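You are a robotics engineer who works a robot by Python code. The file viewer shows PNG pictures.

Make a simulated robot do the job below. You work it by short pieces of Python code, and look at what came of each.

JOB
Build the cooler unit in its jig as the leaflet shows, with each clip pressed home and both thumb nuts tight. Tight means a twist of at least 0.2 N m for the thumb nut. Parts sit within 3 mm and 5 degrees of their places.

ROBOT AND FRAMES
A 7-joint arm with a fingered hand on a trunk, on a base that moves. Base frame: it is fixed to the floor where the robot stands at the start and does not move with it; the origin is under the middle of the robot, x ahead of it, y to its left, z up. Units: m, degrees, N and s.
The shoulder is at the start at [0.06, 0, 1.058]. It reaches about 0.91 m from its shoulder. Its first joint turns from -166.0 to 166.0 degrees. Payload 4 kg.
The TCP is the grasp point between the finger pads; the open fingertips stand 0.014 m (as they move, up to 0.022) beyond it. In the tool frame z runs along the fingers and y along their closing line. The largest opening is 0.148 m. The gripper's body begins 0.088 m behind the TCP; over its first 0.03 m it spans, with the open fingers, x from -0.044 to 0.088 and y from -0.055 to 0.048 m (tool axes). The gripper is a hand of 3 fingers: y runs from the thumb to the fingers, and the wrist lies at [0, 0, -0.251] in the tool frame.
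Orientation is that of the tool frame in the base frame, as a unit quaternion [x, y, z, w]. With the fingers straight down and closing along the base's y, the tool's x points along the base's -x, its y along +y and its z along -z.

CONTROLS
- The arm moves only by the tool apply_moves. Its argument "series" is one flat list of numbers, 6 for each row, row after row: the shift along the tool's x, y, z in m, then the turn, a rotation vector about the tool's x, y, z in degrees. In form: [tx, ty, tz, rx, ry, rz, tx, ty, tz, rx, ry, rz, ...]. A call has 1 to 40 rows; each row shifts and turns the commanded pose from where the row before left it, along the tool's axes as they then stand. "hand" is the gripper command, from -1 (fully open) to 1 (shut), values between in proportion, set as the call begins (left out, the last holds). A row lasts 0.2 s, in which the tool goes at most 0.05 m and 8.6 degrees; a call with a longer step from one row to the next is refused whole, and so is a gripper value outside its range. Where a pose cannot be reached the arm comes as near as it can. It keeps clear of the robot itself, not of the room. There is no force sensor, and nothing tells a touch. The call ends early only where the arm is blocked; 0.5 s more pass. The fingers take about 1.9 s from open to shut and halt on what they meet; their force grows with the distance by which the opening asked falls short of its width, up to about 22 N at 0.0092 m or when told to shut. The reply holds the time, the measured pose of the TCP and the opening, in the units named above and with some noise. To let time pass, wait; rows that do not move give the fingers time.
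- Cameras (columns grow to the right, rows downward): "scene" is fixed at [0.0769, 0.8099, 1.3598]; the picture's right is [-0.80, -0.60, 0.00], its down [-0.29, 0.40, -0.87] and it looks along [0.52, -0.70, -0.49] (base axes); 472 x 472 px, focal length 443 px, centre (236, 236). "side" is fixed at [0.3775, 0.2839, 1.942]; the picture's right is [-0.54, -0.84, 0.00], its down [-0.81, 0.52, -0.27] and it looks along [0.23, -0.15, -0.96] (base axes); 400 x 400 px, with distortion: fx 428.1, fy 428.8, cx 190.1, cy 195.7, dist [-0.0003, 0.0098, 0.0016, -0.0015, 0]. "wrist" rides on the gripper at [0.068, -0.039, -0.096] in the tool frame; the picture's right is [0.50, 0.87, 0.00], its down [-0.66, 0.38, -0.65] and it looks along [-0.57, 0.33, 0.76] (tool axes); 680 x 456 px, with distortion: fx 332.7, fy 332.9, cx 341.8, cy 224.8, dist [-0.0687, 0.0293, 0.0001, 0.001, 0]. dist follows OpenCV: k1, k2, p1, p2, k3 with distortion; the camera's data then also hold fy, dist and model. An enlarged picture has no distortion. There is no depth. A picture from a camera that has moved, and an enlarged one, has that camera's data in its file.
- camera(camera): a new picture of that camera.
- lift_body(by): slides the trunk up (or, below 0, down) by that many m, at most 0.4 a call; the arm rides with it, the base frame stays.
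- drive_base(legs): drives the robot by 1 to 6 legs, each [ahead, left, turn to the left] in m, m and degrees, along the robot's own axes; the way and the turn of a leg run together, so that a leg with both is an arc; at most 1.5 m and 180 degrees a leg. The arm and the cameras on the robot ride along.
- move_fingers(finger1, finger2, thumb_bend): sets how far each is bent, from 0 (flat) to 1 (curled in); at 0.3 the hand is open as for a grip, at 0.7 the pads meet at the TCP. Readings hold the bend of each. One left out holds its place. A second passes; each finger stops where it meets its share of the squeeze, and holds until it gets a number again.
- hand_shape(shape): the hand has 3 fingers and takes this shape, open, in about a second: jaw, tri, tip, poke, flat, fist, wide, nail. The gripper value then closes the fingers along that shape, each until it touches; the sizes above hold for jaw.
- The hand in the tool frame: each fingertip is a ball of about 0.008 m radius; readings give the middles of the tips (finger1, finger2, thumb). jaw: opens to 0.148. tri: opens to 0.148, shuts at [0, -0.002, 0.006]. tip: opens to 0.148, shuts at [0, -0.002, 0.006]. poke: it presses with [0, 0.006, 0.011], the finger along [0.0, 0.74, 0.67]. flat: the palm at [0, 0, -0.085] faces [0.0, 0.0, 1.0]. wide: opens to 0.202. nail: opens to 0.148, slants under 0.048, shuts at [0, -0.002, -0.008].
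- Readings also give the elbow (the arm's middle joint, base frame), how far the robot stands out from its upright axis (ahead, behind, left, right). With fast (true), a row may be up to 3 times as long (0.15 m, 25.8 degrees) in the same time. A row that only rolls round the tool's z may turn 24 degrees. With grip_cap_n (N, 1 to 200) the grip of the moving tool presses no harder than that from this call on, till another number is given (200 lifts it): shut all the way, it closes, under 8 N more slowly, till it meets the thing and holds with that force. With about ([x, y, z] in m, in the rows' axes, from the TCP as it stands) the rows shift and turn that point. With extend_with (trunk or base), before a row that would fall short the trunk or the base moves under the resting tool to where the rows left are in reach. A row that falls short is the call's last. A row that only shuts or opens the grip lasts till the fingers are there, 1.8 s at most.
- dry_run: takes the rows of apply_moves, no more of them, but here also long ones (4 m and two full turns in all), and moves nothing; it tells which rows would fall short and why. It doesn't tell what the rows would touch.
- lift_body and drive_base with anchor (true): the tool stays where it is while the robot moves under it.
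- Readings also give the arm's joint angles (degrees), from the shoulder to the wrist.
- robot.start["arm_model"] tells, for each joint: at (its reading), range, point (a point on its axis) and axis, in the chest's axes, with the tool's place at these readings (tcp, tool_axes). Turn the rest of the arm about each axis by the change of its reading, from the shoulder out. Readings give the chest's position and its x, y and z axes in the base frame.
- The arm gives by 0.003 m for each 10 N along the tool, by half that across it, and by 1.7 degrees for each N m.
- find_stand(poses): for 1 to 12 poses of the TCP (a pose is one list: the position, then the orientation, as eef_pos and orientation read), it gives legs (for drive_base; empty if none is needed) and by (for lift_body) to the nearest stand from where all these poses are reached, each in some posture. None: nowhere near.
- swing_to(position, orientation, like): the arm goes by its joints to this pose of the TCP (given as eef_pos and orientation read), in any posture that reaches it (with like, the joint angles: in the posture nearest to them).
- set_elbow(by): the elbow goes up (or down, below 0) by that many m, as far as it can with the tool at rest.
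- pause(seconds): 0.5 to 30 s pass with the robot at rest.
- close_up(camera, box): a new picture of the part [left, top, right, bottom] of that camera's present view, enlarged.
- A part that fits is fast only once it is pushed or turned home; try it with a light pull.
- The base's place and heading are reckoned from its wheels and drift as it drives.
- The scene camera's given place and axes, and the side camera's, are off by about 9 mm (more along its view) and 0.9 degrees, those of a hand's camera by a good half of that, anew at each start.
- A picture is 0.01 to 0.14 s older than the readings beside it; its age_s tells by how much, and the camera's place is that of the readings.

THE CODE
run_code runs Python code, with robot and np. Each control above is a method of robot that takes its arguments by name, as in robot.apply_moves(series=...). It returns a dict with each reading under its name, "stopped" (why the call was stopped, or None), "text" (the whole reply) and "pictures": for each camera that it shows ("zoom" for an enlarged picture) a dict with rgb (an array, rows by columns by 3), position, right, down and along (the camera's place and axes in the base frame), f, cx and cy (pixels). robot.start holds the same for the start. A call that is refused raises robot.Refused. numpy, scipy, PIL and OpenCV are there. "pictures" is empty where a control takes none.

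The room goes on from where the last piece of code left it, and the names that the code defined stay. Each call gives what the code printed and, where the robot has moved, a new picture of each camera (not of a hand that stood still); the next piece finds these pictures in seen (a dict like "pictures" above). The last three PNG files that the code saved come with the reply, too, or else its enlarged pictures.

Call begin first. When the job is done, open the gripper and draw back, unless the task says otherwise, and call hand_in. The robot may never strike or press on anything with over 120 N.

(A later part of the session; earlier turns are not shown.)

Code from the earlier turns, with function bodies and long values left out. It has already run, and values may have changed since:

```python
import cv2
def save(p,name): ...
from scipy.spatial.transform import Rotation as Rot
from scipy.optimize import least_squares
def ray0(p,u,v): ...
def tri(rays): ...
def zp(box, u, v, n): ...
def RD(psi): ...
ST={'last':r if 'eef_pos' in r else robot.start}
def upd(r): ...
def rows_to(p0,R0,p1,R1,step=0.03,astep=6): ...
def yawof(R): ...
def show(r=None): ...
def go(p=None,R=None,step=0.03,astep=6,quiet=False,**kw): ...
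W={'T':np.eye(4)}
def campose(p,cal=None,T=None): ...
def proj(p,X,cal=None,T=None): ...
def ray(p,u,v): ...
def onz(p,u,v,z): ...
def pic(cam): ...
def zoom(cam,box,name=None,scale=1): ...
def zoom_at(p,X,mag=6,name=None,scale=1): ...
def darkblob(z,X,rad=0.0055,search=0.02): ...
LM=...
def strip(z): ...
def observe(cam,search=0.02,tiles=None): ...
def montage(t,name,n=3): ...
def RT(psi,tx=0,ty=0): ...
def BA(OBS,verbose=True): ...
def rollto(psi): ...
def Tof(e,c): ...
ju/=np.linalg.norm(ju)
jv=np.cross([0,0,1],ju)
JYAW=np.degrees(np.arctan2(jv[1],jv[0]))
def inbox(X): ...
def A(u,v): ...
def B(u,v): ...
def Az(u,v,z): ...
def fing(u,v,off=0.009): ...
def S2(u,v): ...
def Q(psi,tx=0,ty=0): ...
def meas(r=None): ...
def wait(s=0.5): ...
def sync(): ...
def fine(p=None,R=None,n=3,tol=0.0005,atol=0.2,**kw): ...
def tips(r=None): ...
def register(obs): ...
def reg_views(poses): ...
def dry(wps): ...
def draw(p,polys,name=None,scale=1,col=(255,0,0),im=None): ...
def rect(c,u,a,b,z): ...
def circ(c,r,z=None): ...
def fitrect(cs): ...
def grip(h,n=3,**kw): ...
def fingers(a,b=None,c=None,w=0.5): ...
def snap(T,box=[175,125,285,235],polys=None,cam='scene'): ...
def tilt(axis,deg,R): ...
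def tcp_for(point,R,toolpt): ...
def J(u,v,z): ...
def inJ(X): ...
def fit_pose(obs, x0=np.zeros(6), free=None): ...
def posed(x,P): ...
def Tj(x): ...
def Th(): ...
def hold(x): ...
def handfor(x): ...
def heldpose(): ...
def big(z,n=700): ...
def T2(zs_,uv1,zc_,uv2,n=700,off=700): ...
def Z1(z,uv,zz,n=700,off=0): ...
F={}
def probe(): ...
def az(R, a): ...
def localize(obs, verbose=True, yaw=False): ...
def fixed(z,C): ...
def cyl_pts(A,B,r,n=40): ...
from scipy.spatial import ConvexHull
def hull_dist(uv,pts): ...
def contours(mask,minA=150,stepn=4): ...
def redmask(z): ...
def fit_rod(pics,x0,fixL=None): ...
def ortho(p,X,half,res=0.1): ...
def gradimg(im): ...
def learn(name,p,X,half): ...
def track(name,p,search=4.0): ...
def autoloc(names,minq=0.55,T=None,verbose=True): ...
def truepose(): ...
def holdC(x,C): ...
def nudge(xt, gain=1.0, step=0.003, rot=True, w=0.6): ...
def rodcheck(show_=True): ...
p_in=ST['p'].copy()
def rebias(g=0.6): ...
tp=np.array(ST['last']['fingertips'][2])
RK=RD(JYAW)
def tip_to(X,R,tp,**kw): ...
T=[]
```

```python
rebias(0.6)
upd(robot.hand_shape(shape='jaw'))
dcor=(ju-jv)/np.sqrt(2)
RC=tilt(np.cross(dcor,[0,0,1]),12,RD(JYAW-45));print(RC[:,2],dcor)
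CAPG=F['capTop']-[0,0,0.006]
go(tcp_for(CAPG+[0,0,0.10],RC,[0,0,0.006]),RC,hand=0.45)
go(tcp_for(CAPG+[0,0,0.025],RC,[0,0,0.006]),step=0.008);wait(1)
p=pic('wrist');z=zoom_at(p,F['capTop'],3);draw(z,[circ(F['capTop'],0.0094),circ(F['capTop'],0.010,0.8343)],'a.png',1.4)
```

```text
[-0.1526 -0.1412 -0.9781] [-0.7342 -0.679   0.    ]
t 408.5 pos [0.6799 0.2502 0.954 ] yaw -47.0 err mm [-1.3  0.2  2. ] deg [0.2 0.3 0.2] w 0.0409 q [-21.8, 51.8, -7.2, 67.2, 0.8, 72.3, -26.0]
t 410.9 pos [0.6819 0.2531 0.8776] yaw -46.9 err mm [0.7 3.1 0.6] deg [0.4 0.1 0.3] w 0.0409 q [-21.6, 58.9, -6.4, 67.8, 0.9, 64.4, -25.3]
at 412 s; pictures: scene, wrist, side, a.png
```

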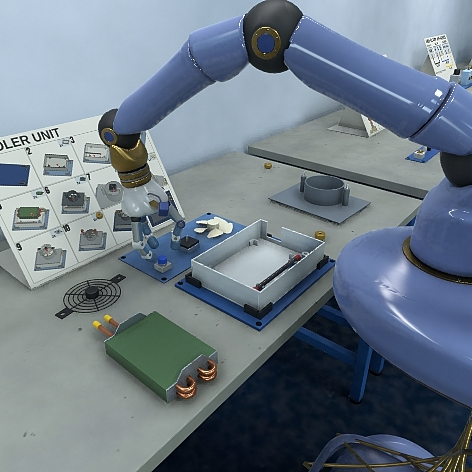

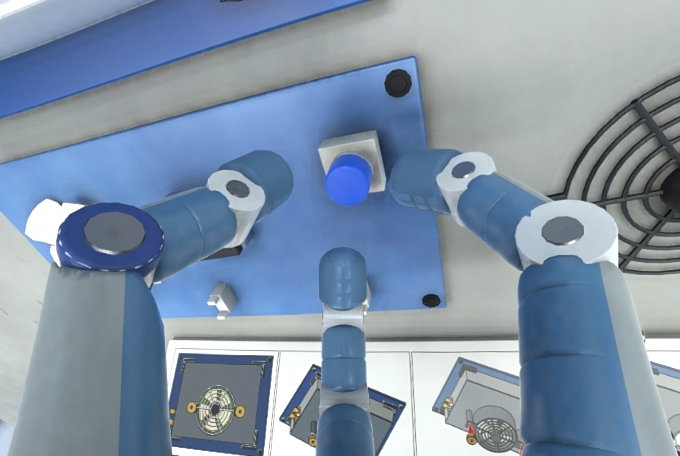

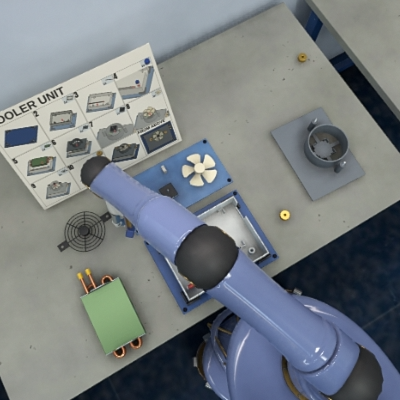

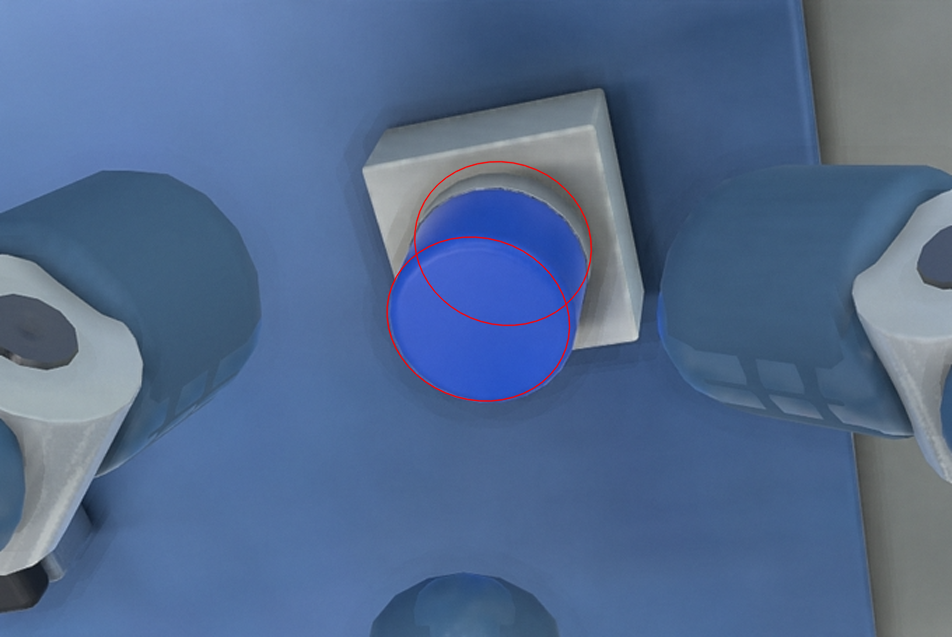

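```python
def descend(p,R=None,hs=(0.012,0.005,0.0),g=0.6,step=0.004,up=np.array([0,0,1.])):
    for hh in hs:
        rebias(g);go(np.array(p)+hh*up,R,step=step,quiet=True);wait()
    show()
descend(tcp_for(CAPG,RC,[0,0,0.006]),RC)
T=[draw(pic('wrist'),[circ(F['capTop'],0.0094)])]
grip(1,grip_cap_n=12);T.append(draw(pic('wrist'),[circ(F['capTop'],0.0094)]));montage(T,'b.png',2)
go(ST['p']+[0,0,0.025],step=0.003);wait();print(ST['last']['fingertips'])
zc=zoom('scene',[122,210,201,289],'a.png',2)
```

```text
t 416.3 pos [0.6811 0.2506 0.8518] yaw -47.0 err mm [-0.1  0.6 -0.2] deg [-0.2 -0.1  0.3] w 0.0409 q [-21.6, 61.6, -6.4, 67.6, 0.7, 61.8, -24.9]
w 0.0155 tips [[14.7, 9.1, 5.3], [-13.3, 7.9, 4.3], [0.1, -12.9, 4.8]]
t 421.1 pos [0.682  0.2498 0.8771] yaw -47.0 err mm [ 0.8 -0.2  0.1] deg [-0.1 -0.2  0.3] w 0.0153 q [-21.6, 58.8, -6.5, 68.2, 0.4, 64.0, -25.1]
[[0.0138, 0.0087, 0.006], [-0.0136, 0.0072, 0.0046], [0.0, -0.0138, 0.0063]]
at 422 s; pictures: scene, wrist, side, b.png, a.png
```

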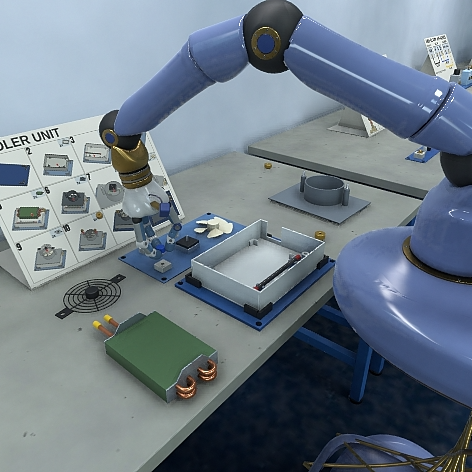

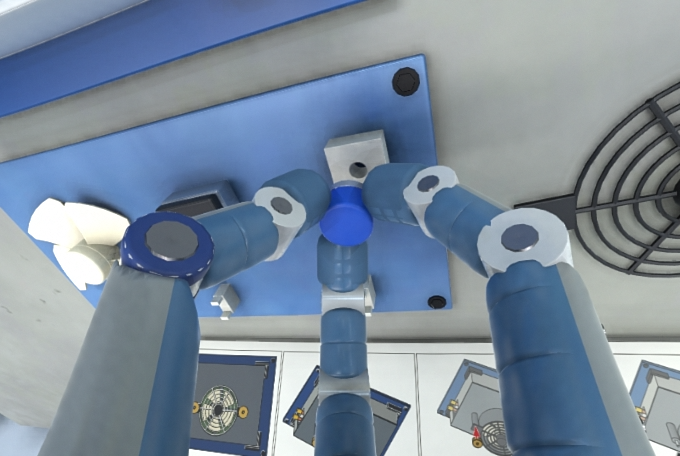

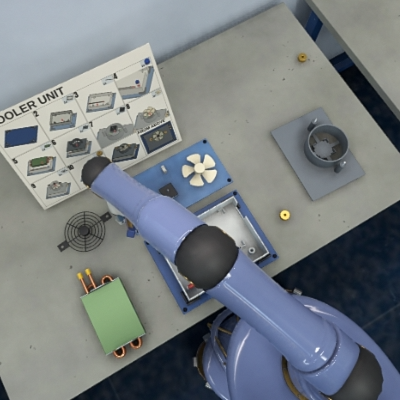

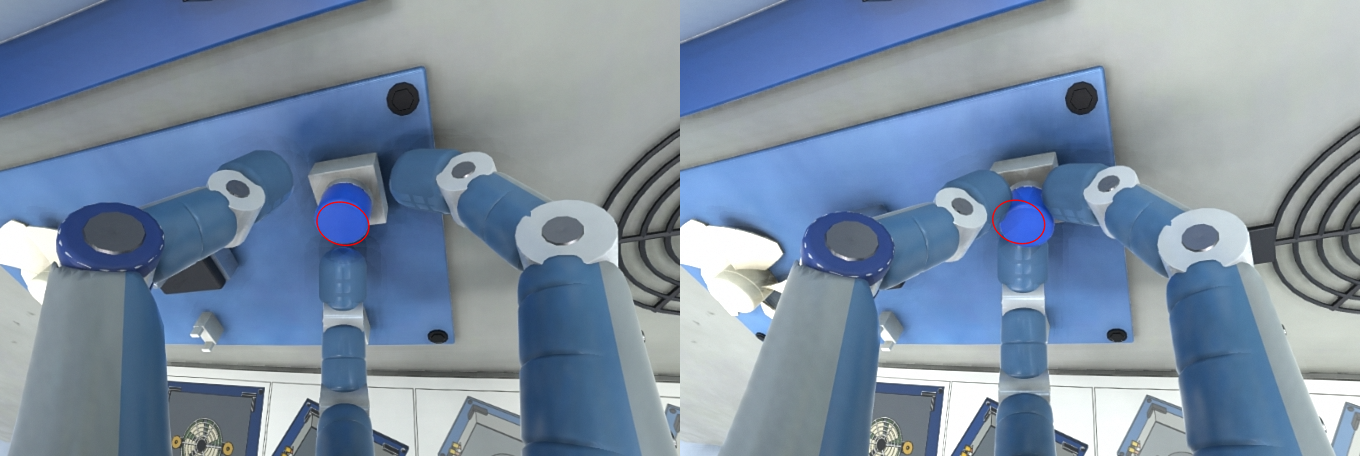

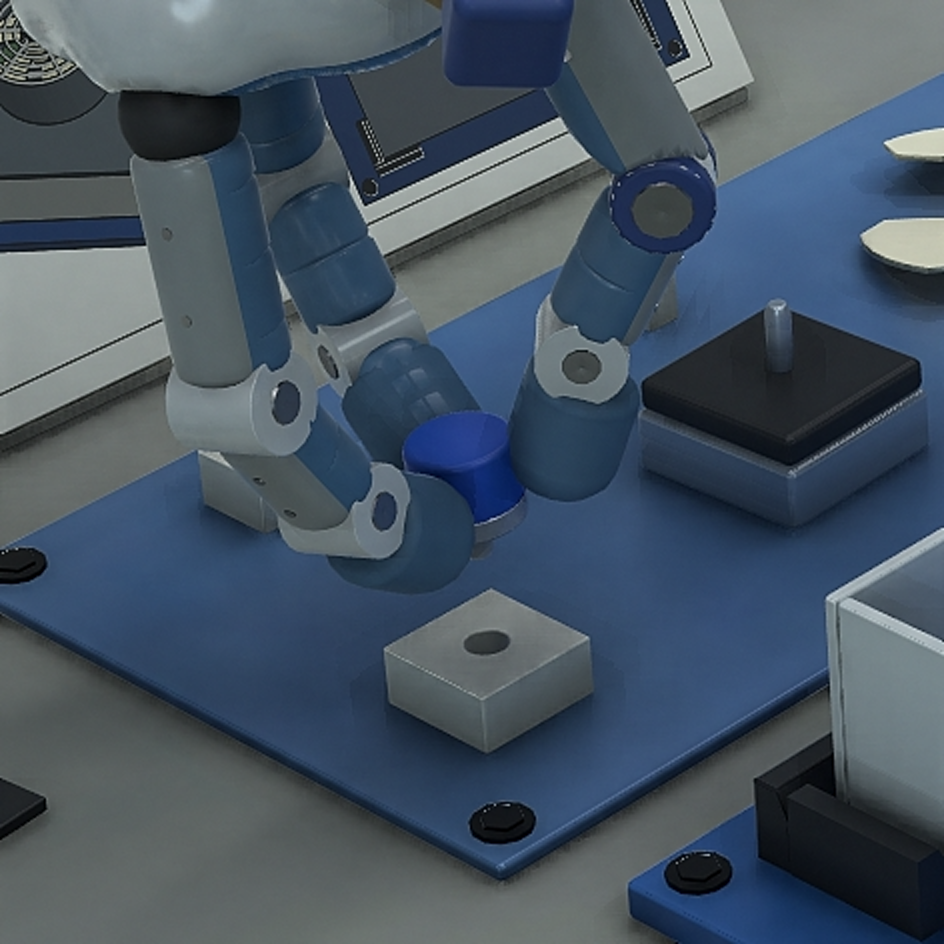

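```python
go(ST['p']+[0,0,0.05],step=0.012,quiet=True)
RC0=RD(JYAW-45)
go(tcp_for(J(80,-45,105),RC0,[0,0,0.006]),RC0,step=0.02,quiet=True)
go(tcp_for(J(85.9,-57,72),RC0,[0,0,0.006]),step=0.008);wait()
ps=pic('scene');zc=zoom_at(ps,J(85.9,-57,55),6,'a.png',2)
pw=pic('wrist');zw=zoom('wrist',[255,110,435,260],'b.png',1.5);print(zw['rgb'].shape)
```

```text
t 428.0 pos [0.4446 0.0556 0.9073] yaw -47.1 err mm [-1.3 -1.6  1. ] deg [-0.3  0.2  0.1] w 0.0153 q [2.6, 18.9, -6.8, 141.4, 5.8, 20.1, -57.0]
(455, 680, 3)
at 428 s; pictures: scene, wrist, side, a.png, b.png
```

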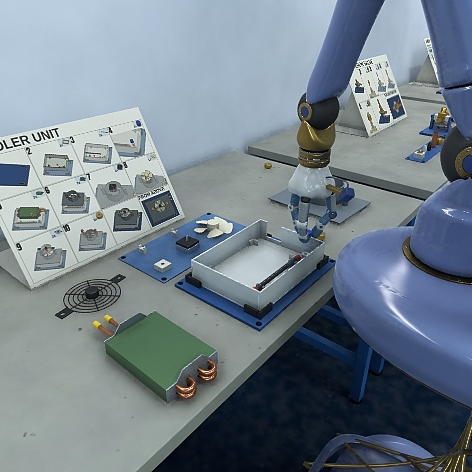

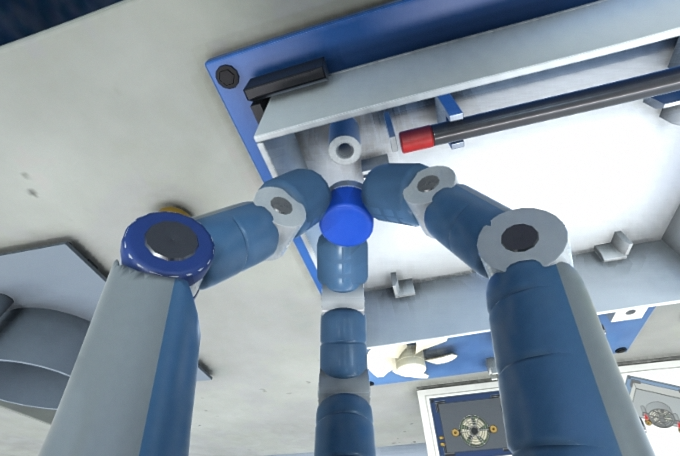

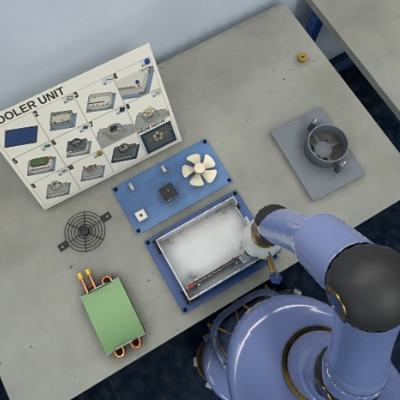

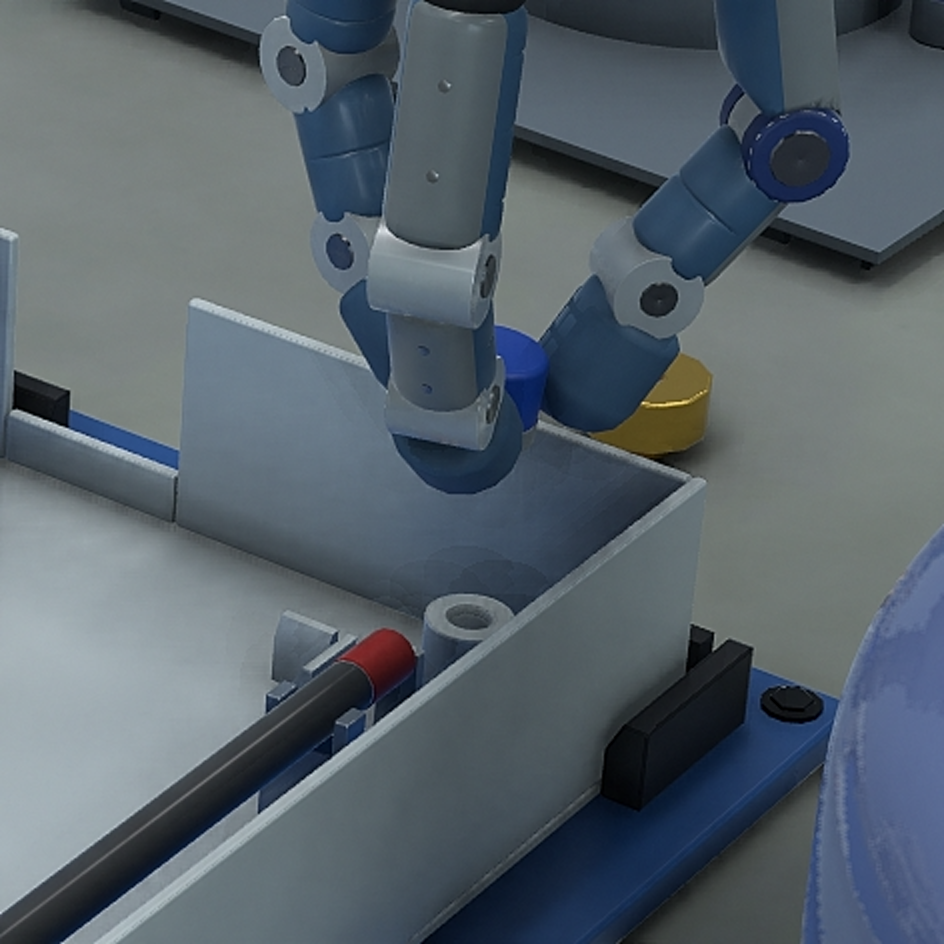

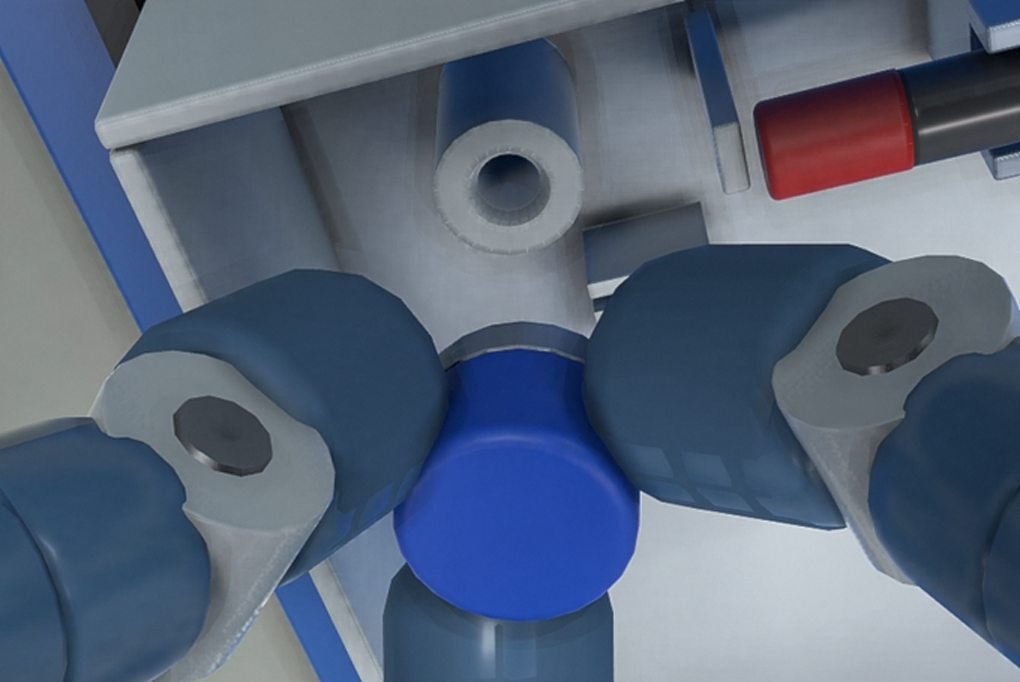

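```python
go(tcp_for(J(50,0,100),RC0,[0,0,0.006]),RD(26),step=0.015,astep=8);wait()
ps=pic('scene');zc=zoom_at(ps,J(50,0,95),6);Hc=Th()
zw=zoom('wrist',[285,170,399,246])
c=proj(zc,J(50,0,95)).astype(int);crop=zc['rgb'][c[1]-70:c[1]+70,c[0]-70:c[0]+70];print(c)
save(cv2.resize(crop,None,fx=6,fy=6,interpolation=cv2.INTER_CUBIC),'a.png');save(cv2.resize(zw['rgb'],None,fx=1.5,fy=1.5),'b.png')
```

```text
t 430.9 pos [0.5046 0.0909 0.9351] yaw 26.2 err mm [0.3 0.1 0.8] deg [-0.1  0.1  0.2] w 0.0163 q [13.7, 20.3, 13.0, 129.8, -8.6, 30.8, -109.9]
[239 239]
at 431 s; pictures: scene, wrist, side, a.png, b.png
```

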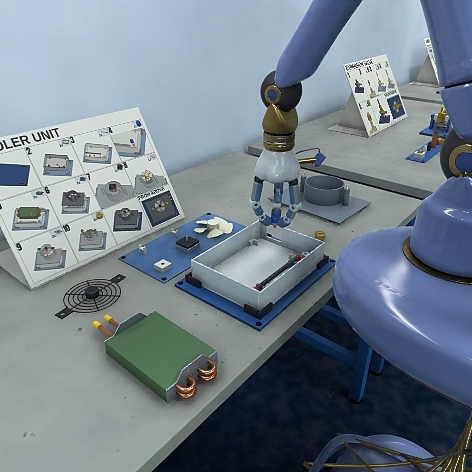

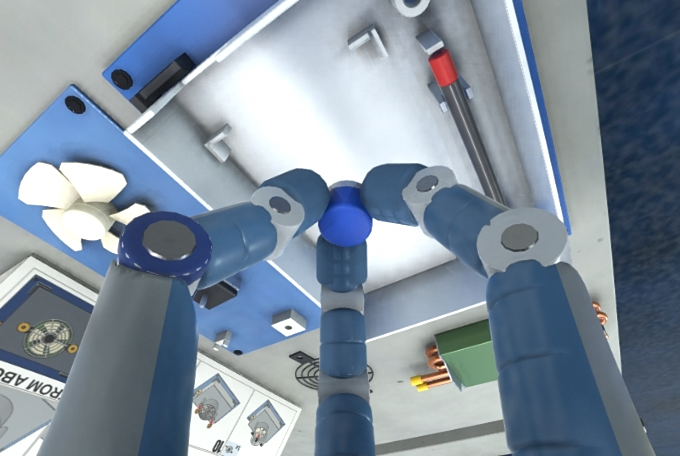

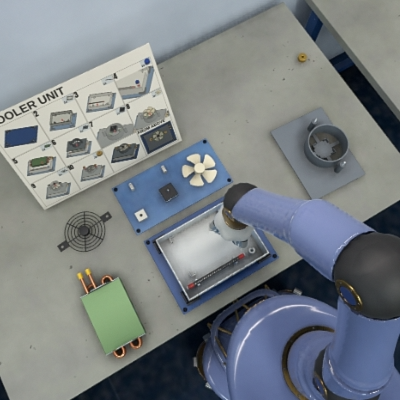

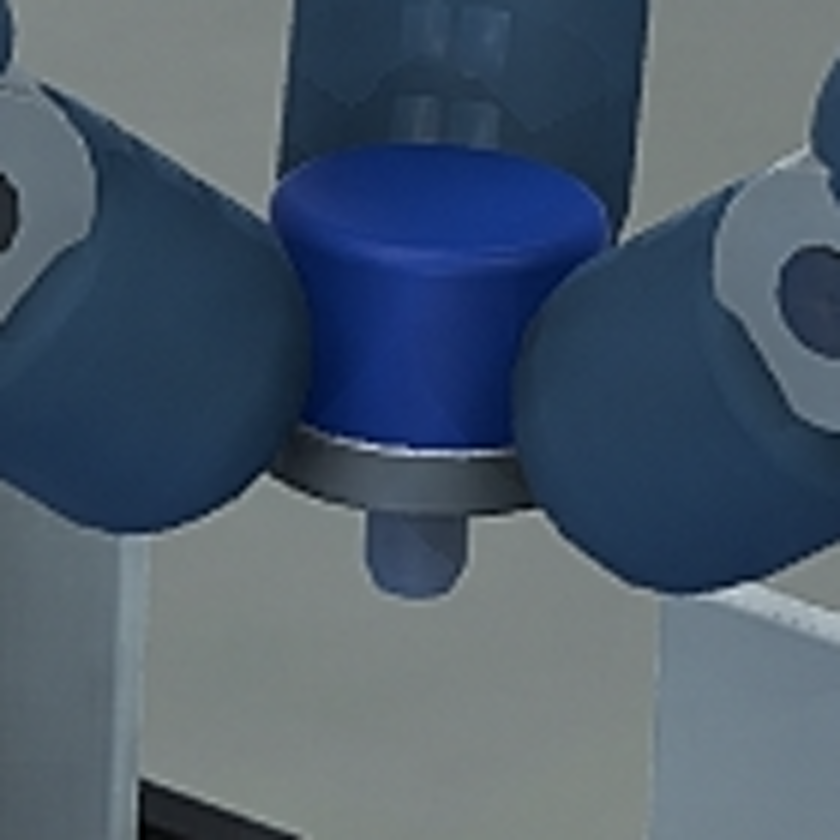

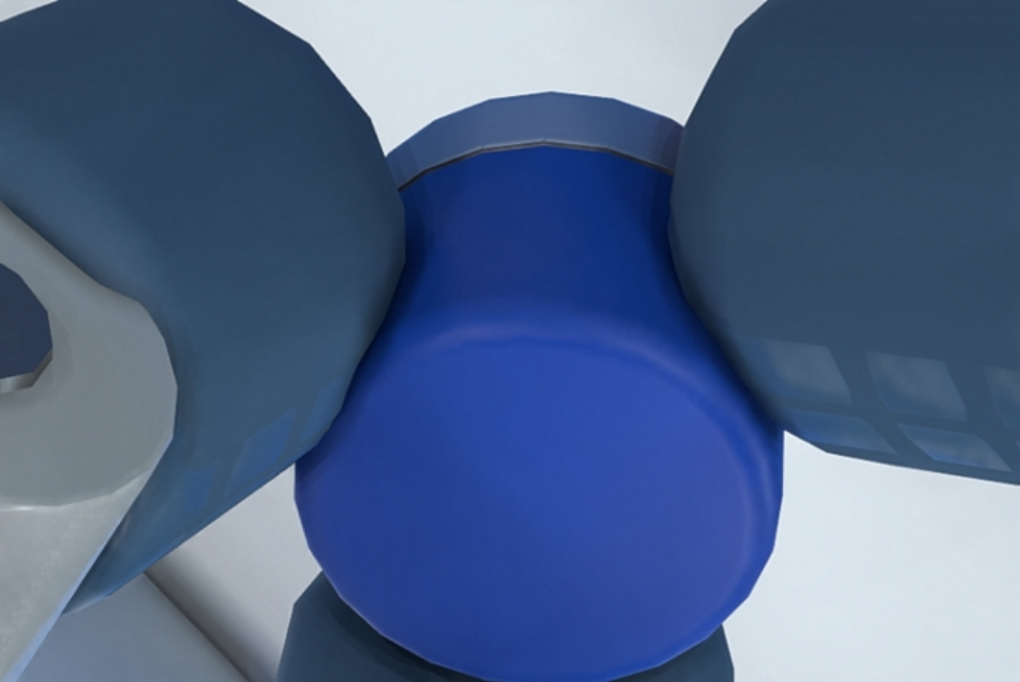

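```python
S=lambda P: np.array(P,float)/6+169
Wp=lambda P: np.array(P,float)/1.5
dat=[(zc,'top',S([(272,207),(330,160),(430,143),(530,160),(608,232)])),(zc,'fl',S([(275,478),(340,505),(520,513),(470,515)])),(zc,'pin',S([(365,530),(366,555),(468,530),(467,555),(416,601)])),
(zw,'top',Wp([(295,490),(312,562),(390,650),(500,683),(660,668),(750,595),(782,505)])),(zw,'fl',Wp([(392,152),(487,101),(552,92),(620,99),(680,125)]))]
def capgeo(x,part,off):
    d=Rot.from_rotvec(np.radians([x[3],x[4],0])).apply([0,0,1.]);P=lambda s: Hc[:3,:3]@((x[:3]+s*d)/1000)+Hc[:3,3]+off
    if part=='top': return np.vstack([cyl_pts(P(1.2),P(12),x[6]/1000),cyl_pts(P(0),P(5),(x[6]-1.0)/1000)])
    if part=='fl': return cyl_pts(P(13),P(x[7]),(x[6]+0.4)/1000)
    return np.vstack([cyl_pts(P(16),P(x[5]-1),0.0029),cyl_pts(P(16),P(x[5]),0.002)])
def res(x):
    out=[]
    for z,part,P in dat:
        off=x[8:11]/1000 if z is zc else np.zeros(3);G_=capgeo(x,part,off);o,R=campose(z)
        out+=list(hull_dist(proj(z,G_),P)/z['f']*((G_[0]-o)@R[:,2])*1000/0.15)
    return np.r_[out,x[8:11]/0.9,(x[6]-9.5)/0.1,(x[7]-16)/0.7]
s=least_squares(res,np.array([0,0,0,0,0,25,9.5,16,0,0,0.]));xc=s.x;print(xc.round(2),(res(xc)*0.15).round(1));print(np.sqrt(np.diag(np.linalg.inv(s.jac.T@s.jac))).round(2))
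```

```text
[ 2.96 -1.76 -3.79 -7.39 -2.73 53.16  9.63 15.95  1.15  1.21 -1.2 ] [ 0.2 -0.4  0.1  0.1 -0.2  0.   0.1 -0.1 -0.2 -0.4 -0.6  0.5  0.6 -2.  -0.1  0.1  0.2 -0.   0.1 -0.   0.  -0.   0.   0.1  0.1  0.   0.2  0.2 -0.2  0.2 -0. ]
[      0.33       0.22       0.46       0.92       0.34 6744781.14       0.06       0.19       0.44       0.8        0.57]
at 431 s; pictures: none, as the robot has not moved
```

```python
s=least_squares(lambda x:np.r_[res(x),(x[5]-25)/1.0],np.array([0,0,-1,0,0,24,9.5,16,0,0,0.]));xc=s.x;print(xc.round(2),(res(xc)*0.15).round(1));print(np.sqrt(np.diag(np.linalg.inv(s.jac.T@s.jac))).round(2))
def drawhull(z,G_,im,f):
    uv=f(proj(z,G_));H=ConvexHull(uv);cv2.polylines(im,[np.round((uv[H.vertices]-0.5)*16).astype(np.int32)],True,(255,0,0),1,cv2.LINE_AA,4)
im1=cv2.resize(crop,None,fx=3.25,fy=3.25,interpolation=cv2.INTER_CUBIC)[:455];im2=zw['rgb'].copy()[:455]
for part in ('top','fl','pin'):
    drawhull(zc,capgeo(xc,part,xc[8:11]/1000),im1,lambda uv:(uv-169)*3.25);drawhull(zw,capgeo(xc,part,np.zeros(3)),im2,lambda uv:uv)
save(np.hstack([im1[:len(im2)],im2[:len(im1)]]),'a.png')
```

```text
[ 2.59 -1.6  -3.7  -7.01 -0.71 24.2   9.62 15.93  1.    1.08 -1.07] [ 0.  -0.3  0.1 -0.  -0.  -0.   0.   0.  -0.1  0.1 -0.  -0.   0.  -0.  -0.1  0.1  0.3 -0.1  0.  -0.   0.1 -0.   0.   0.1  0.1 -0.   0.2  0.2 -0.2  0.2 -0. ]
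[0.33 0.22 0.45 1.01 0.34 0.19 0.06 0.2  0.44 0.8  0.57]
at 431 s; pictures: a.png
```

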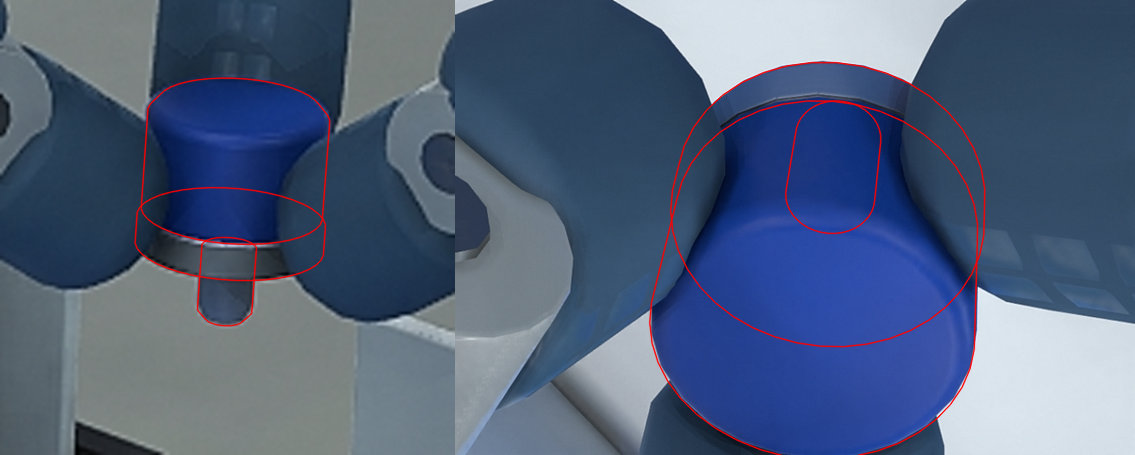

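```python
def boltobs(names=None,search=0.008):
    p=pic('wrist');obs=[]
    for k in names or LM:
        u,v=proj(p,LM[k])
        if not(12<u<668 and 12<v<444): continue
        z=zoom_at(p,LM[k],5);b=darkblob(z,LM[k],search=search)
        if b: obs.append((z,LM[k],np.array(b[1:3])));print(k,end=' ')
    return obs,p
obs,p=boltobs()
z=zoom_at(p,F['sock'],4);q,uv,d,im=track('sock',z);print(q,d)
if q>0.6: obs.append((z,F['sock'],uv))
C=localize(obs);Hc=C@Th();zwc=fixed(zw,C);dat=[(zwc if z is zw else z,a_,b_) for z,a_,b_ in dat]
s=least_squares(lambda x:np.r_[res(x),(x[5]-25)/1.0,x[8:11]/0.3],xc);xc=s.x;print(xc.round(2),(res(xc)*0.15).round(1));print(np.sqrt(np.diag(np.linalg.inv(s.jac.T@s.jac))).round(2));print(ST['last']['fingertips'])
```

```text
jFR tFL tNR 0.5451270937919617 [ 0.2 -1.1]
loc mm [ 0.87 -0.18 -0.47] yaw -0.01 res [ 0.  0.  0. -0. -0. -0.]
[ 2.06 -1.32 -2.98 -7.34 -0.64 24.22  9.68 15.99  0.15  0.17 -0.19] [-0.  -0.3  0.1 -0.  -0.1 -0.1  0.   0.  -0.1  0.1 -0.  -0.   0.  -0.  -0.1  0.1  0.3 -0.   0.1  0.   0.1  0.   0.1  0.1  0.1 -0.   0.   0.  -0.   0.3 -0. ]
[0.17 0.15 0.22 0.97 0.34 0.18 0.05 0.19 0.17 0.27 0.24]
[[0.0135, 0.0075, 0.0049], [-0.0133, 0.0065, 0.0051], [0.0, -0.0138, 0.0056]]
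at 431 s; pictures: 952_zoom.png, 953_zoom.png, 954_zoom.png
```

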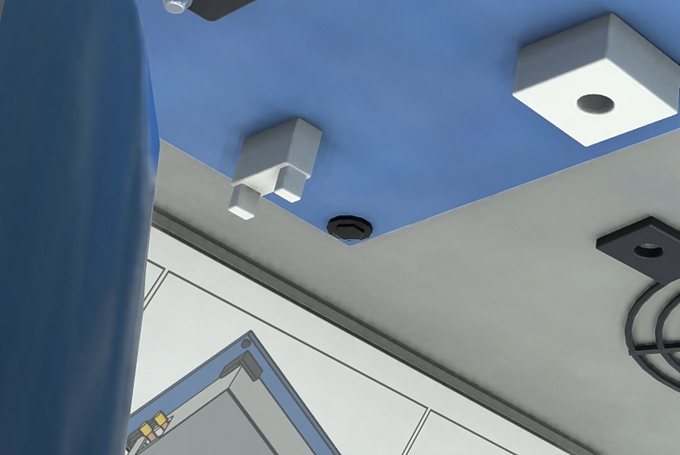

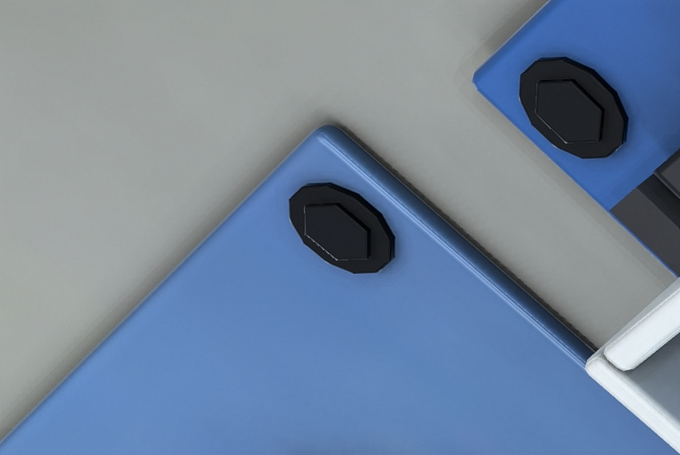

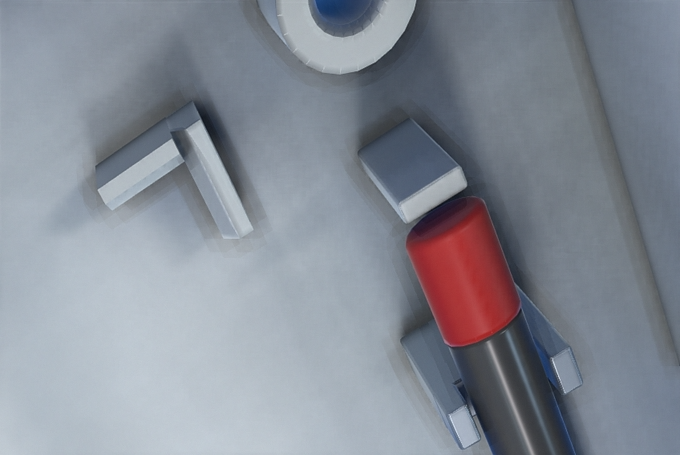

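```python
def set_held_axis(origin_tool_mm,axis_down_tool,psi):
    # held frame: z up along the part's axis; equals the jig frame when the hand has yaw psi
    zt=-np.array(axis_down_tool,float);zt/=np.linalg.norm(zt)
    xt=RD(psi).T@ju;xt-=zt*(xt@zt);xt/=np.linalg.norm(xt)
    T=np.eye(4);T[:3,:3]=np.array([xt,np.cross(zt,xt),zt]).T;T[:3,3]=np.array(origin_tool_mm)/1000;ST['held']=T
d=Rot.from_rotvec(np.radians([xc[3],xc[4],0])).apply([0,0,1.]);set_held_axis(xc[:3]+xc[5]*d,d,JYAW-45)
tl=np.degrees(Rot.from_rotvec(np.radians(2.0)*np.cross([1,-1,0],[0,0,1])/np.sqrt(2)).as_rotvec());print(tl)
ST['C']=np.eye(4);rebias()
go(*handfor([85.9,-57,75,*tl]),step=0.015,astep=8);go(*handfor([85.9,-57,45,*tl]),step=0.006);wait()
autoloc(['sock','jNR','stopR','cRn']);print(truepose())
nudge([85.9,-57,35,*tl],gain=0.7,rot=False);autoloc(['sock','jNR','stopR','cRn']);print(truepose())
def capview():
    zw=fixed(zoom('wrist',[255,140,435,260]),ST['C']);zc=zoom('scene',[262,205,341,284]);x=truepose()
    G_=[posed(x,np.c_[r_*np.cos(t),r_*np.sin(t),np.full(49,z_)]) for r_,z_ in [(9.68,23),(10.08,8.2),(2.9,0)] for t in [np.linspace(0,2*np.pi,49)]]
    im1=draw(zw,G_);draw(zw,[circ(F['sock'],0.0041),circ(F['sock'],0.0078)],col=(0,255,0),im=im1)
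    im2=draw(zc,G_,scale=2);draw(zc,[circ(F['sock'],0.0041),circ(F['sock'],0.0078)],scale=2,col=(0,255,0),im=im2)
    save(np.hstack([im1[:452],im2[330:782,230:830]]),'a.png')
capview()
```

```text
[-1.4142 -1.4142  0.    ]
t 433.8 pos [0.449  0.0553 0.9233] yaw -47.3 err mm [ 0.5 -1.5 -1. ] deg [ 0.1 -0.1  0.2] w 0.0162 q [-6.4, 20.0, -11.2, 134.9, -4.5, 32.4, -42.6]
t 435.3 pos [0.4487 0.0571 0.8939] yaw -47.5 err mm [ 0.2  0.3 -0.4] deg [ 0.1 -0.2 -0.1] w 0.0158 q [-5.6, 25.2, -10.4, 135.2, -3.8, 26.9, -42.7]
[('sock', 0.43, [0.3, -0.8]), ('jNR', 0.69, [-0.2, -0.5]), ('stopR', 0.32, [-3.7, 1.0]), ('cRn', 0.49, [0.3, -0.9])]
loc mm [ 0.48 -0.2   0.02] yaw 0.00 res [-0.  0.]
[ 85.7  -56.1   44.6   -1.27  -1.32  -0.08]
[('sock', 0.19, [0.9, -1.1]), ('jNR', 0.72, [0.4, -0.9]), ('stopR', 0.22, [-3.7, -2.4]), ('cRn', 0.49, [0.1, -1.0])]
loc mm [ 0.91  0.36 -0.01] yaw 0.00 res [0. 0.]
[ 86.2  -56.2   36.2   -1.27  -1.32  -0.09]
at 437 s; pictures: scene, wrist, side, a.png
```

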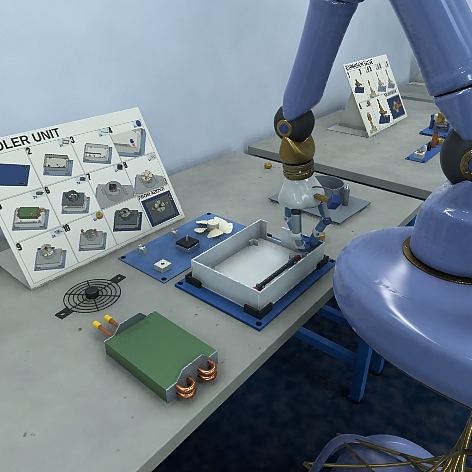

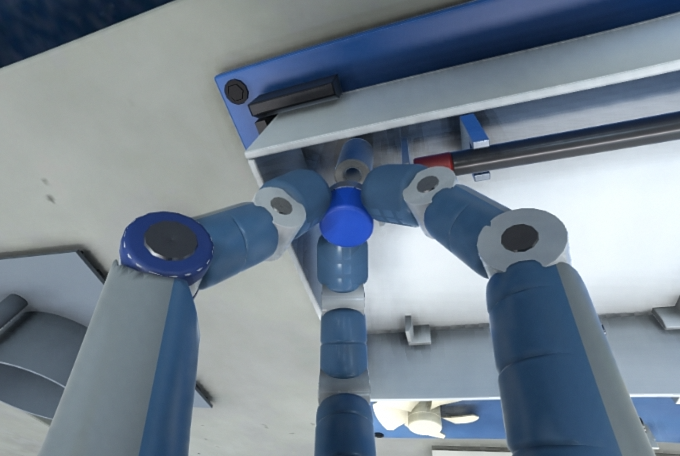

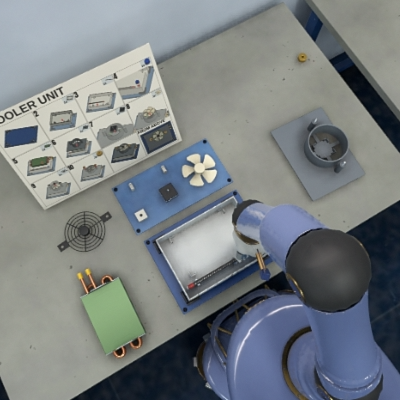

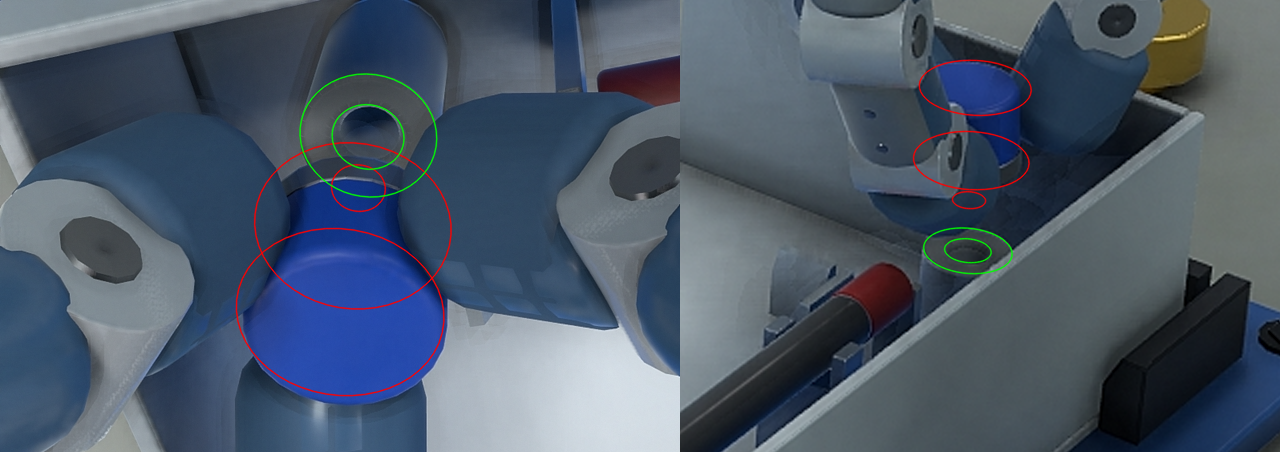

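```python
def bluepts(z):
    im=cv2.GaussianBlur(z['rgb'].astype(np.float32),(0,0),1);m=(im[...,2]>1.9*im[...,1])&(im[...,2]>50)
    P=max(contours(m,1500,3),key=len);c=P.mean(0);top=P[:,1].min();h_=P[:,1].max()-top
    return P[((P[:,1]<top+0.045*h_))|(P[:,1]>top+0.66*h_)]
CAPREF={}
def capfit(z,x0,sb=None):
    P=bluepts(z);H=Th();z=dict(z);z['T']=W['T']
    def geo(x):
        d=Rot.from_rotvec(np.radians([x[3],x[4],0])).apply([0,0,1.]);Pp=lambda s: H[:3,:3]@((x[:3]+s*d)/1000)+H[:3,3]
        return np.vstack([cyl_pts(Pp(1.2),Pp(x[5]),0.00968),cyl_pts(Pp(0),Pp(5),0.00868)])
    def res(x): return np.r_[hull_dist(proj(z,geo(x)),P)/z['f']*125/0.15/np.sqrt(len(P)/15),(x[2]-x0[2])/0.15,(x[3:5]-x0[3:5])/3,(x[5]-x0[5])/(0.01 if sb else 2)]
    s=least_squares(res,np.array(x0,float),loss='soft_l1');return s.x,np.median(np.abs(res(s.x)[:-4]))
# reference length of the blue part from the earlier picture
Hsave=ST['last'];
zw_now=zoom('wrist',[285,165,399,251])
def capgeo_tool(x):
    d=Rot.from_rotvec(np.radians([x[3],x[4],0])).apply([0,0,1.]);return d
xa,e=capfit(zw_now,[xc[0],xc[1],xc[2],xc[3],xc[4],12.7],True);print(xa.round(2),e)
def capupdate():
    global xa
    z=zoom('wrist',[285,165,399,251]);xa,e=capfit(z,[xc[0],xc[1],xc[2],xc[3],xc[4],12.7],True);d=capgeo_tool(xa);set_held_axis(xa[:3]+24.2*d,d,JYAW-45)
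    autoloc(['jNR','cRn'],minq=0.45,verbose=False);print('inhand',xa.round(1),'pin',truepose())
capupdate()
nudge([85.9,-57,31,*tl],gain=0.8,rot=False);capupdate()
nudge([85.9,-57,28.3,*tl],gain=0.6,rot=False);capupdate();capview()
```

```text
[-0.27  0.5  -1.6  -6.56  0.02 12.7 ] 0.17868851984638037
inhand [-0.3  0.5 -1.6 -6.7  0.  12.7] pin [ 87.   -53.8   34.2   -2.21  -1.34  -0.26]
inhand [-0.3  0.4 -1.7 -6.4 -0.3 12.7] pin [ 85.9  -55.5   30.4   -2.19  -1.58  -0.07]
inhand [-1.  -0.3 -2.5 -7.  -0.2 12.7] pin [ 85.7  -57.    28.3   -1.96  -1.28  -0.18]
at 440 s; pictures: scene, wrist, side, a.png
```

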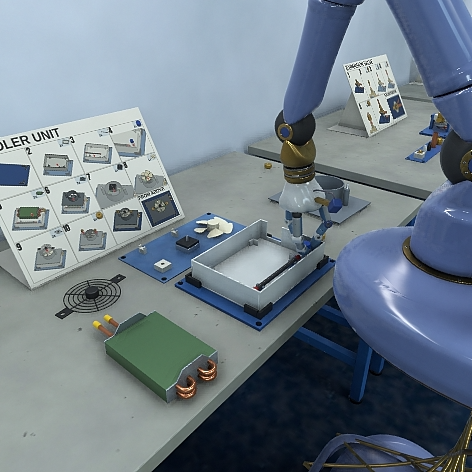

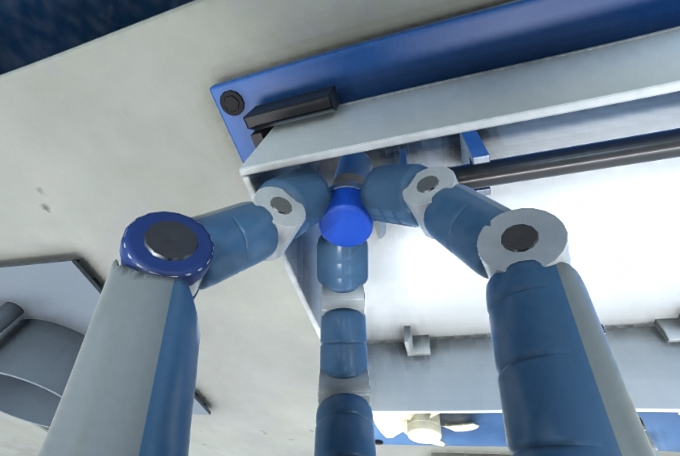

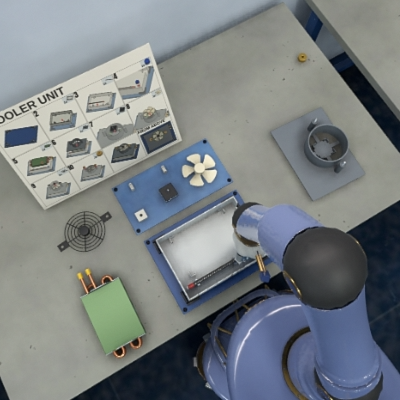

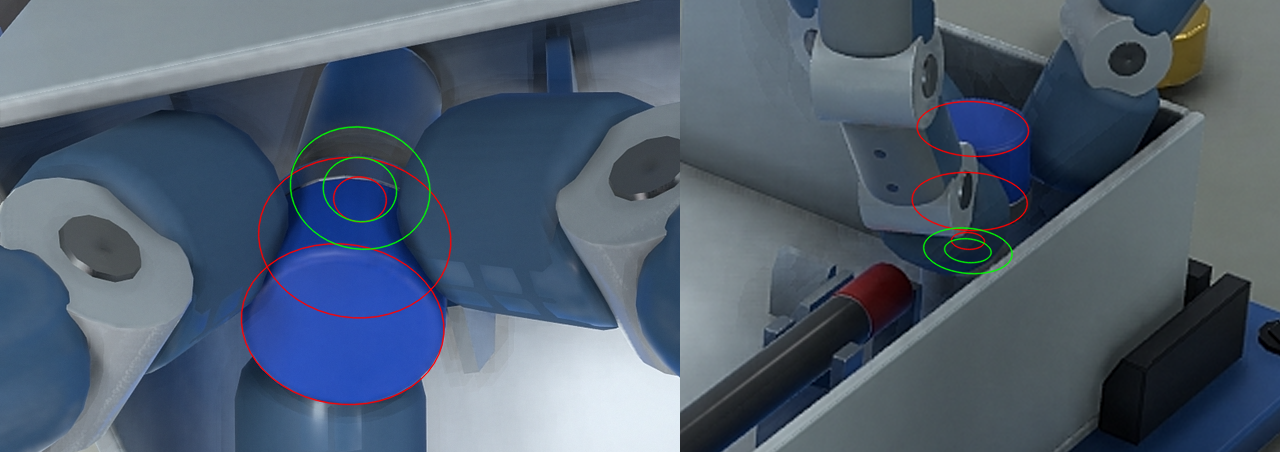

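```python
go(ST['p']+0.0003*jv+[0,0,-0.0035],step=0.0015,quiet=True);wait();capupdate()
go(ST['p']+[0,0,-0.003],step=0.0015,quiet=True);wait();capupdate();capview();show();print(ST['last']['fingertips'])
```

```text
inhand [ 0.5 -0.1 -1.3 -7.  -0.  12.7] pin [ 85.9  -57.2   24.6   -2.09  -1.14  -0.18]
inhand [ 1.   1.1 -0.9 -7.1 -0.2 12.7] pin [ 85.9  -56.7   21.7   -1.89  -1.28  -0.23]
t 442.7 pos [0.4462 0.0569 0.8736] yaw -47.4 err mm [ 1.5 -0.8  0.8] deg [0. 0. 0.] w 0.0156 q [-5.5, 28.7, -9.9, 135.8, -3.5, 22.9, -42.3]
[[0.0135, 0.0075, 0.0049], [-0.0131, 0.0083, 0.0046], [0.0001, -0.0138, 0.0059]]
at 443 s; pictures: scene, wrist, side, a.png
```

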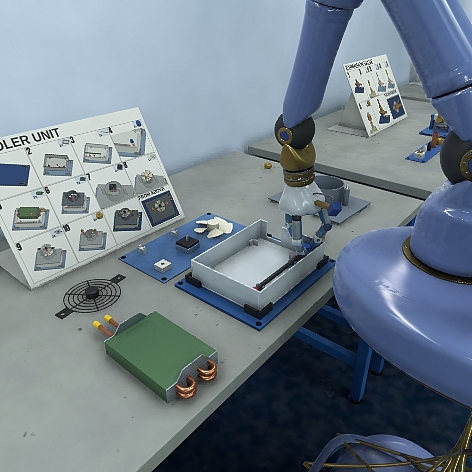

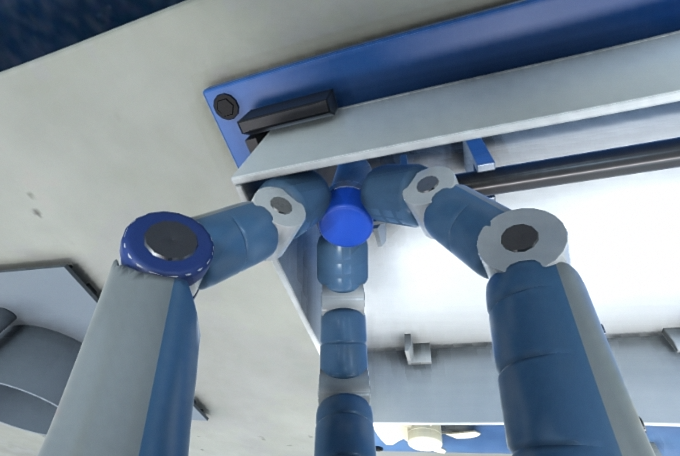

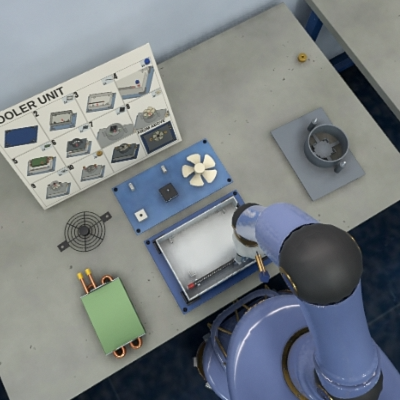

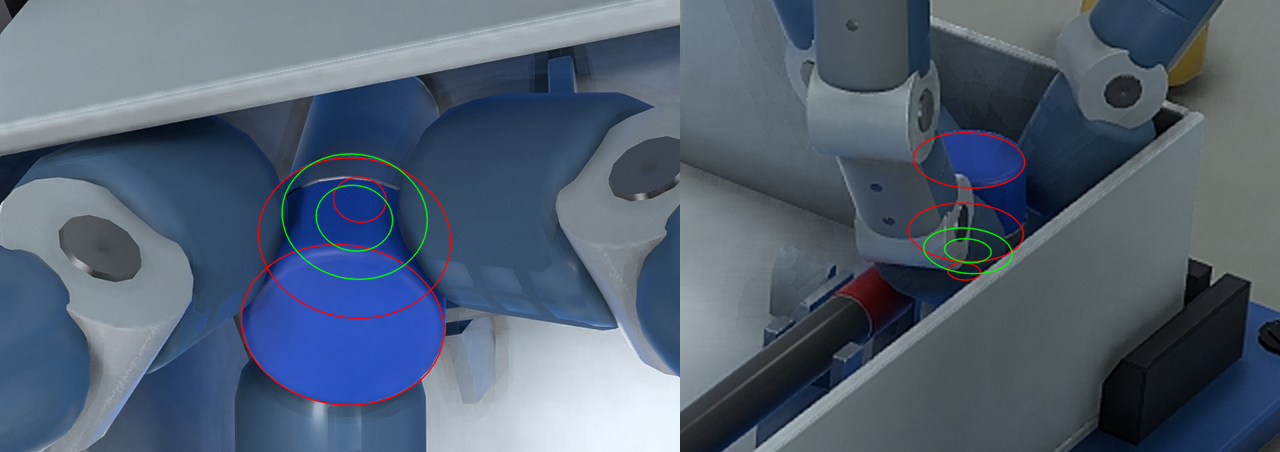

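```python
go(ST['p']+[0,0,-0.0015],step=0.0015,quiet=True);wait();capupdate()
grip(0.72,n=5)
go(ST['p']+[0,0,0.014],step=0.003,quiet=True);go(ST['p']-0.01*dcor+[0,0,0.04],step=0.01);wait()
zc=zoom('scene',[262,215,341,294]);zw=zoom('wrist',[255,100,435,220]);save(np.hstack([zw['rgb'][:452],zc['rgb'][:452]]),'a.png')
```

```text
inhand [-1.1 -0.7 -2.1 -6.   0.2 12.7] pin [ 86.3  -56.8   20.1   -3.    -1.74  -0.27]
w 0.021 tips [[15.6, 8.7, 5.6], [-15.2, 9.1, 5.7], [-0.6, -16.1, 4.9]]
t 449.4 pos [0.4544 0.0645 0.9243] yaw -47.4 err mm [ 2.3  0.  -1. ] deg [ 0.1 -0.   0. ] w 0.0201 q [-7.2, 20.0, -10.4, 134.2, -4.5, 33.2, -41.0]
at 450 s; pictures: scene, wrist, side, a.png
```

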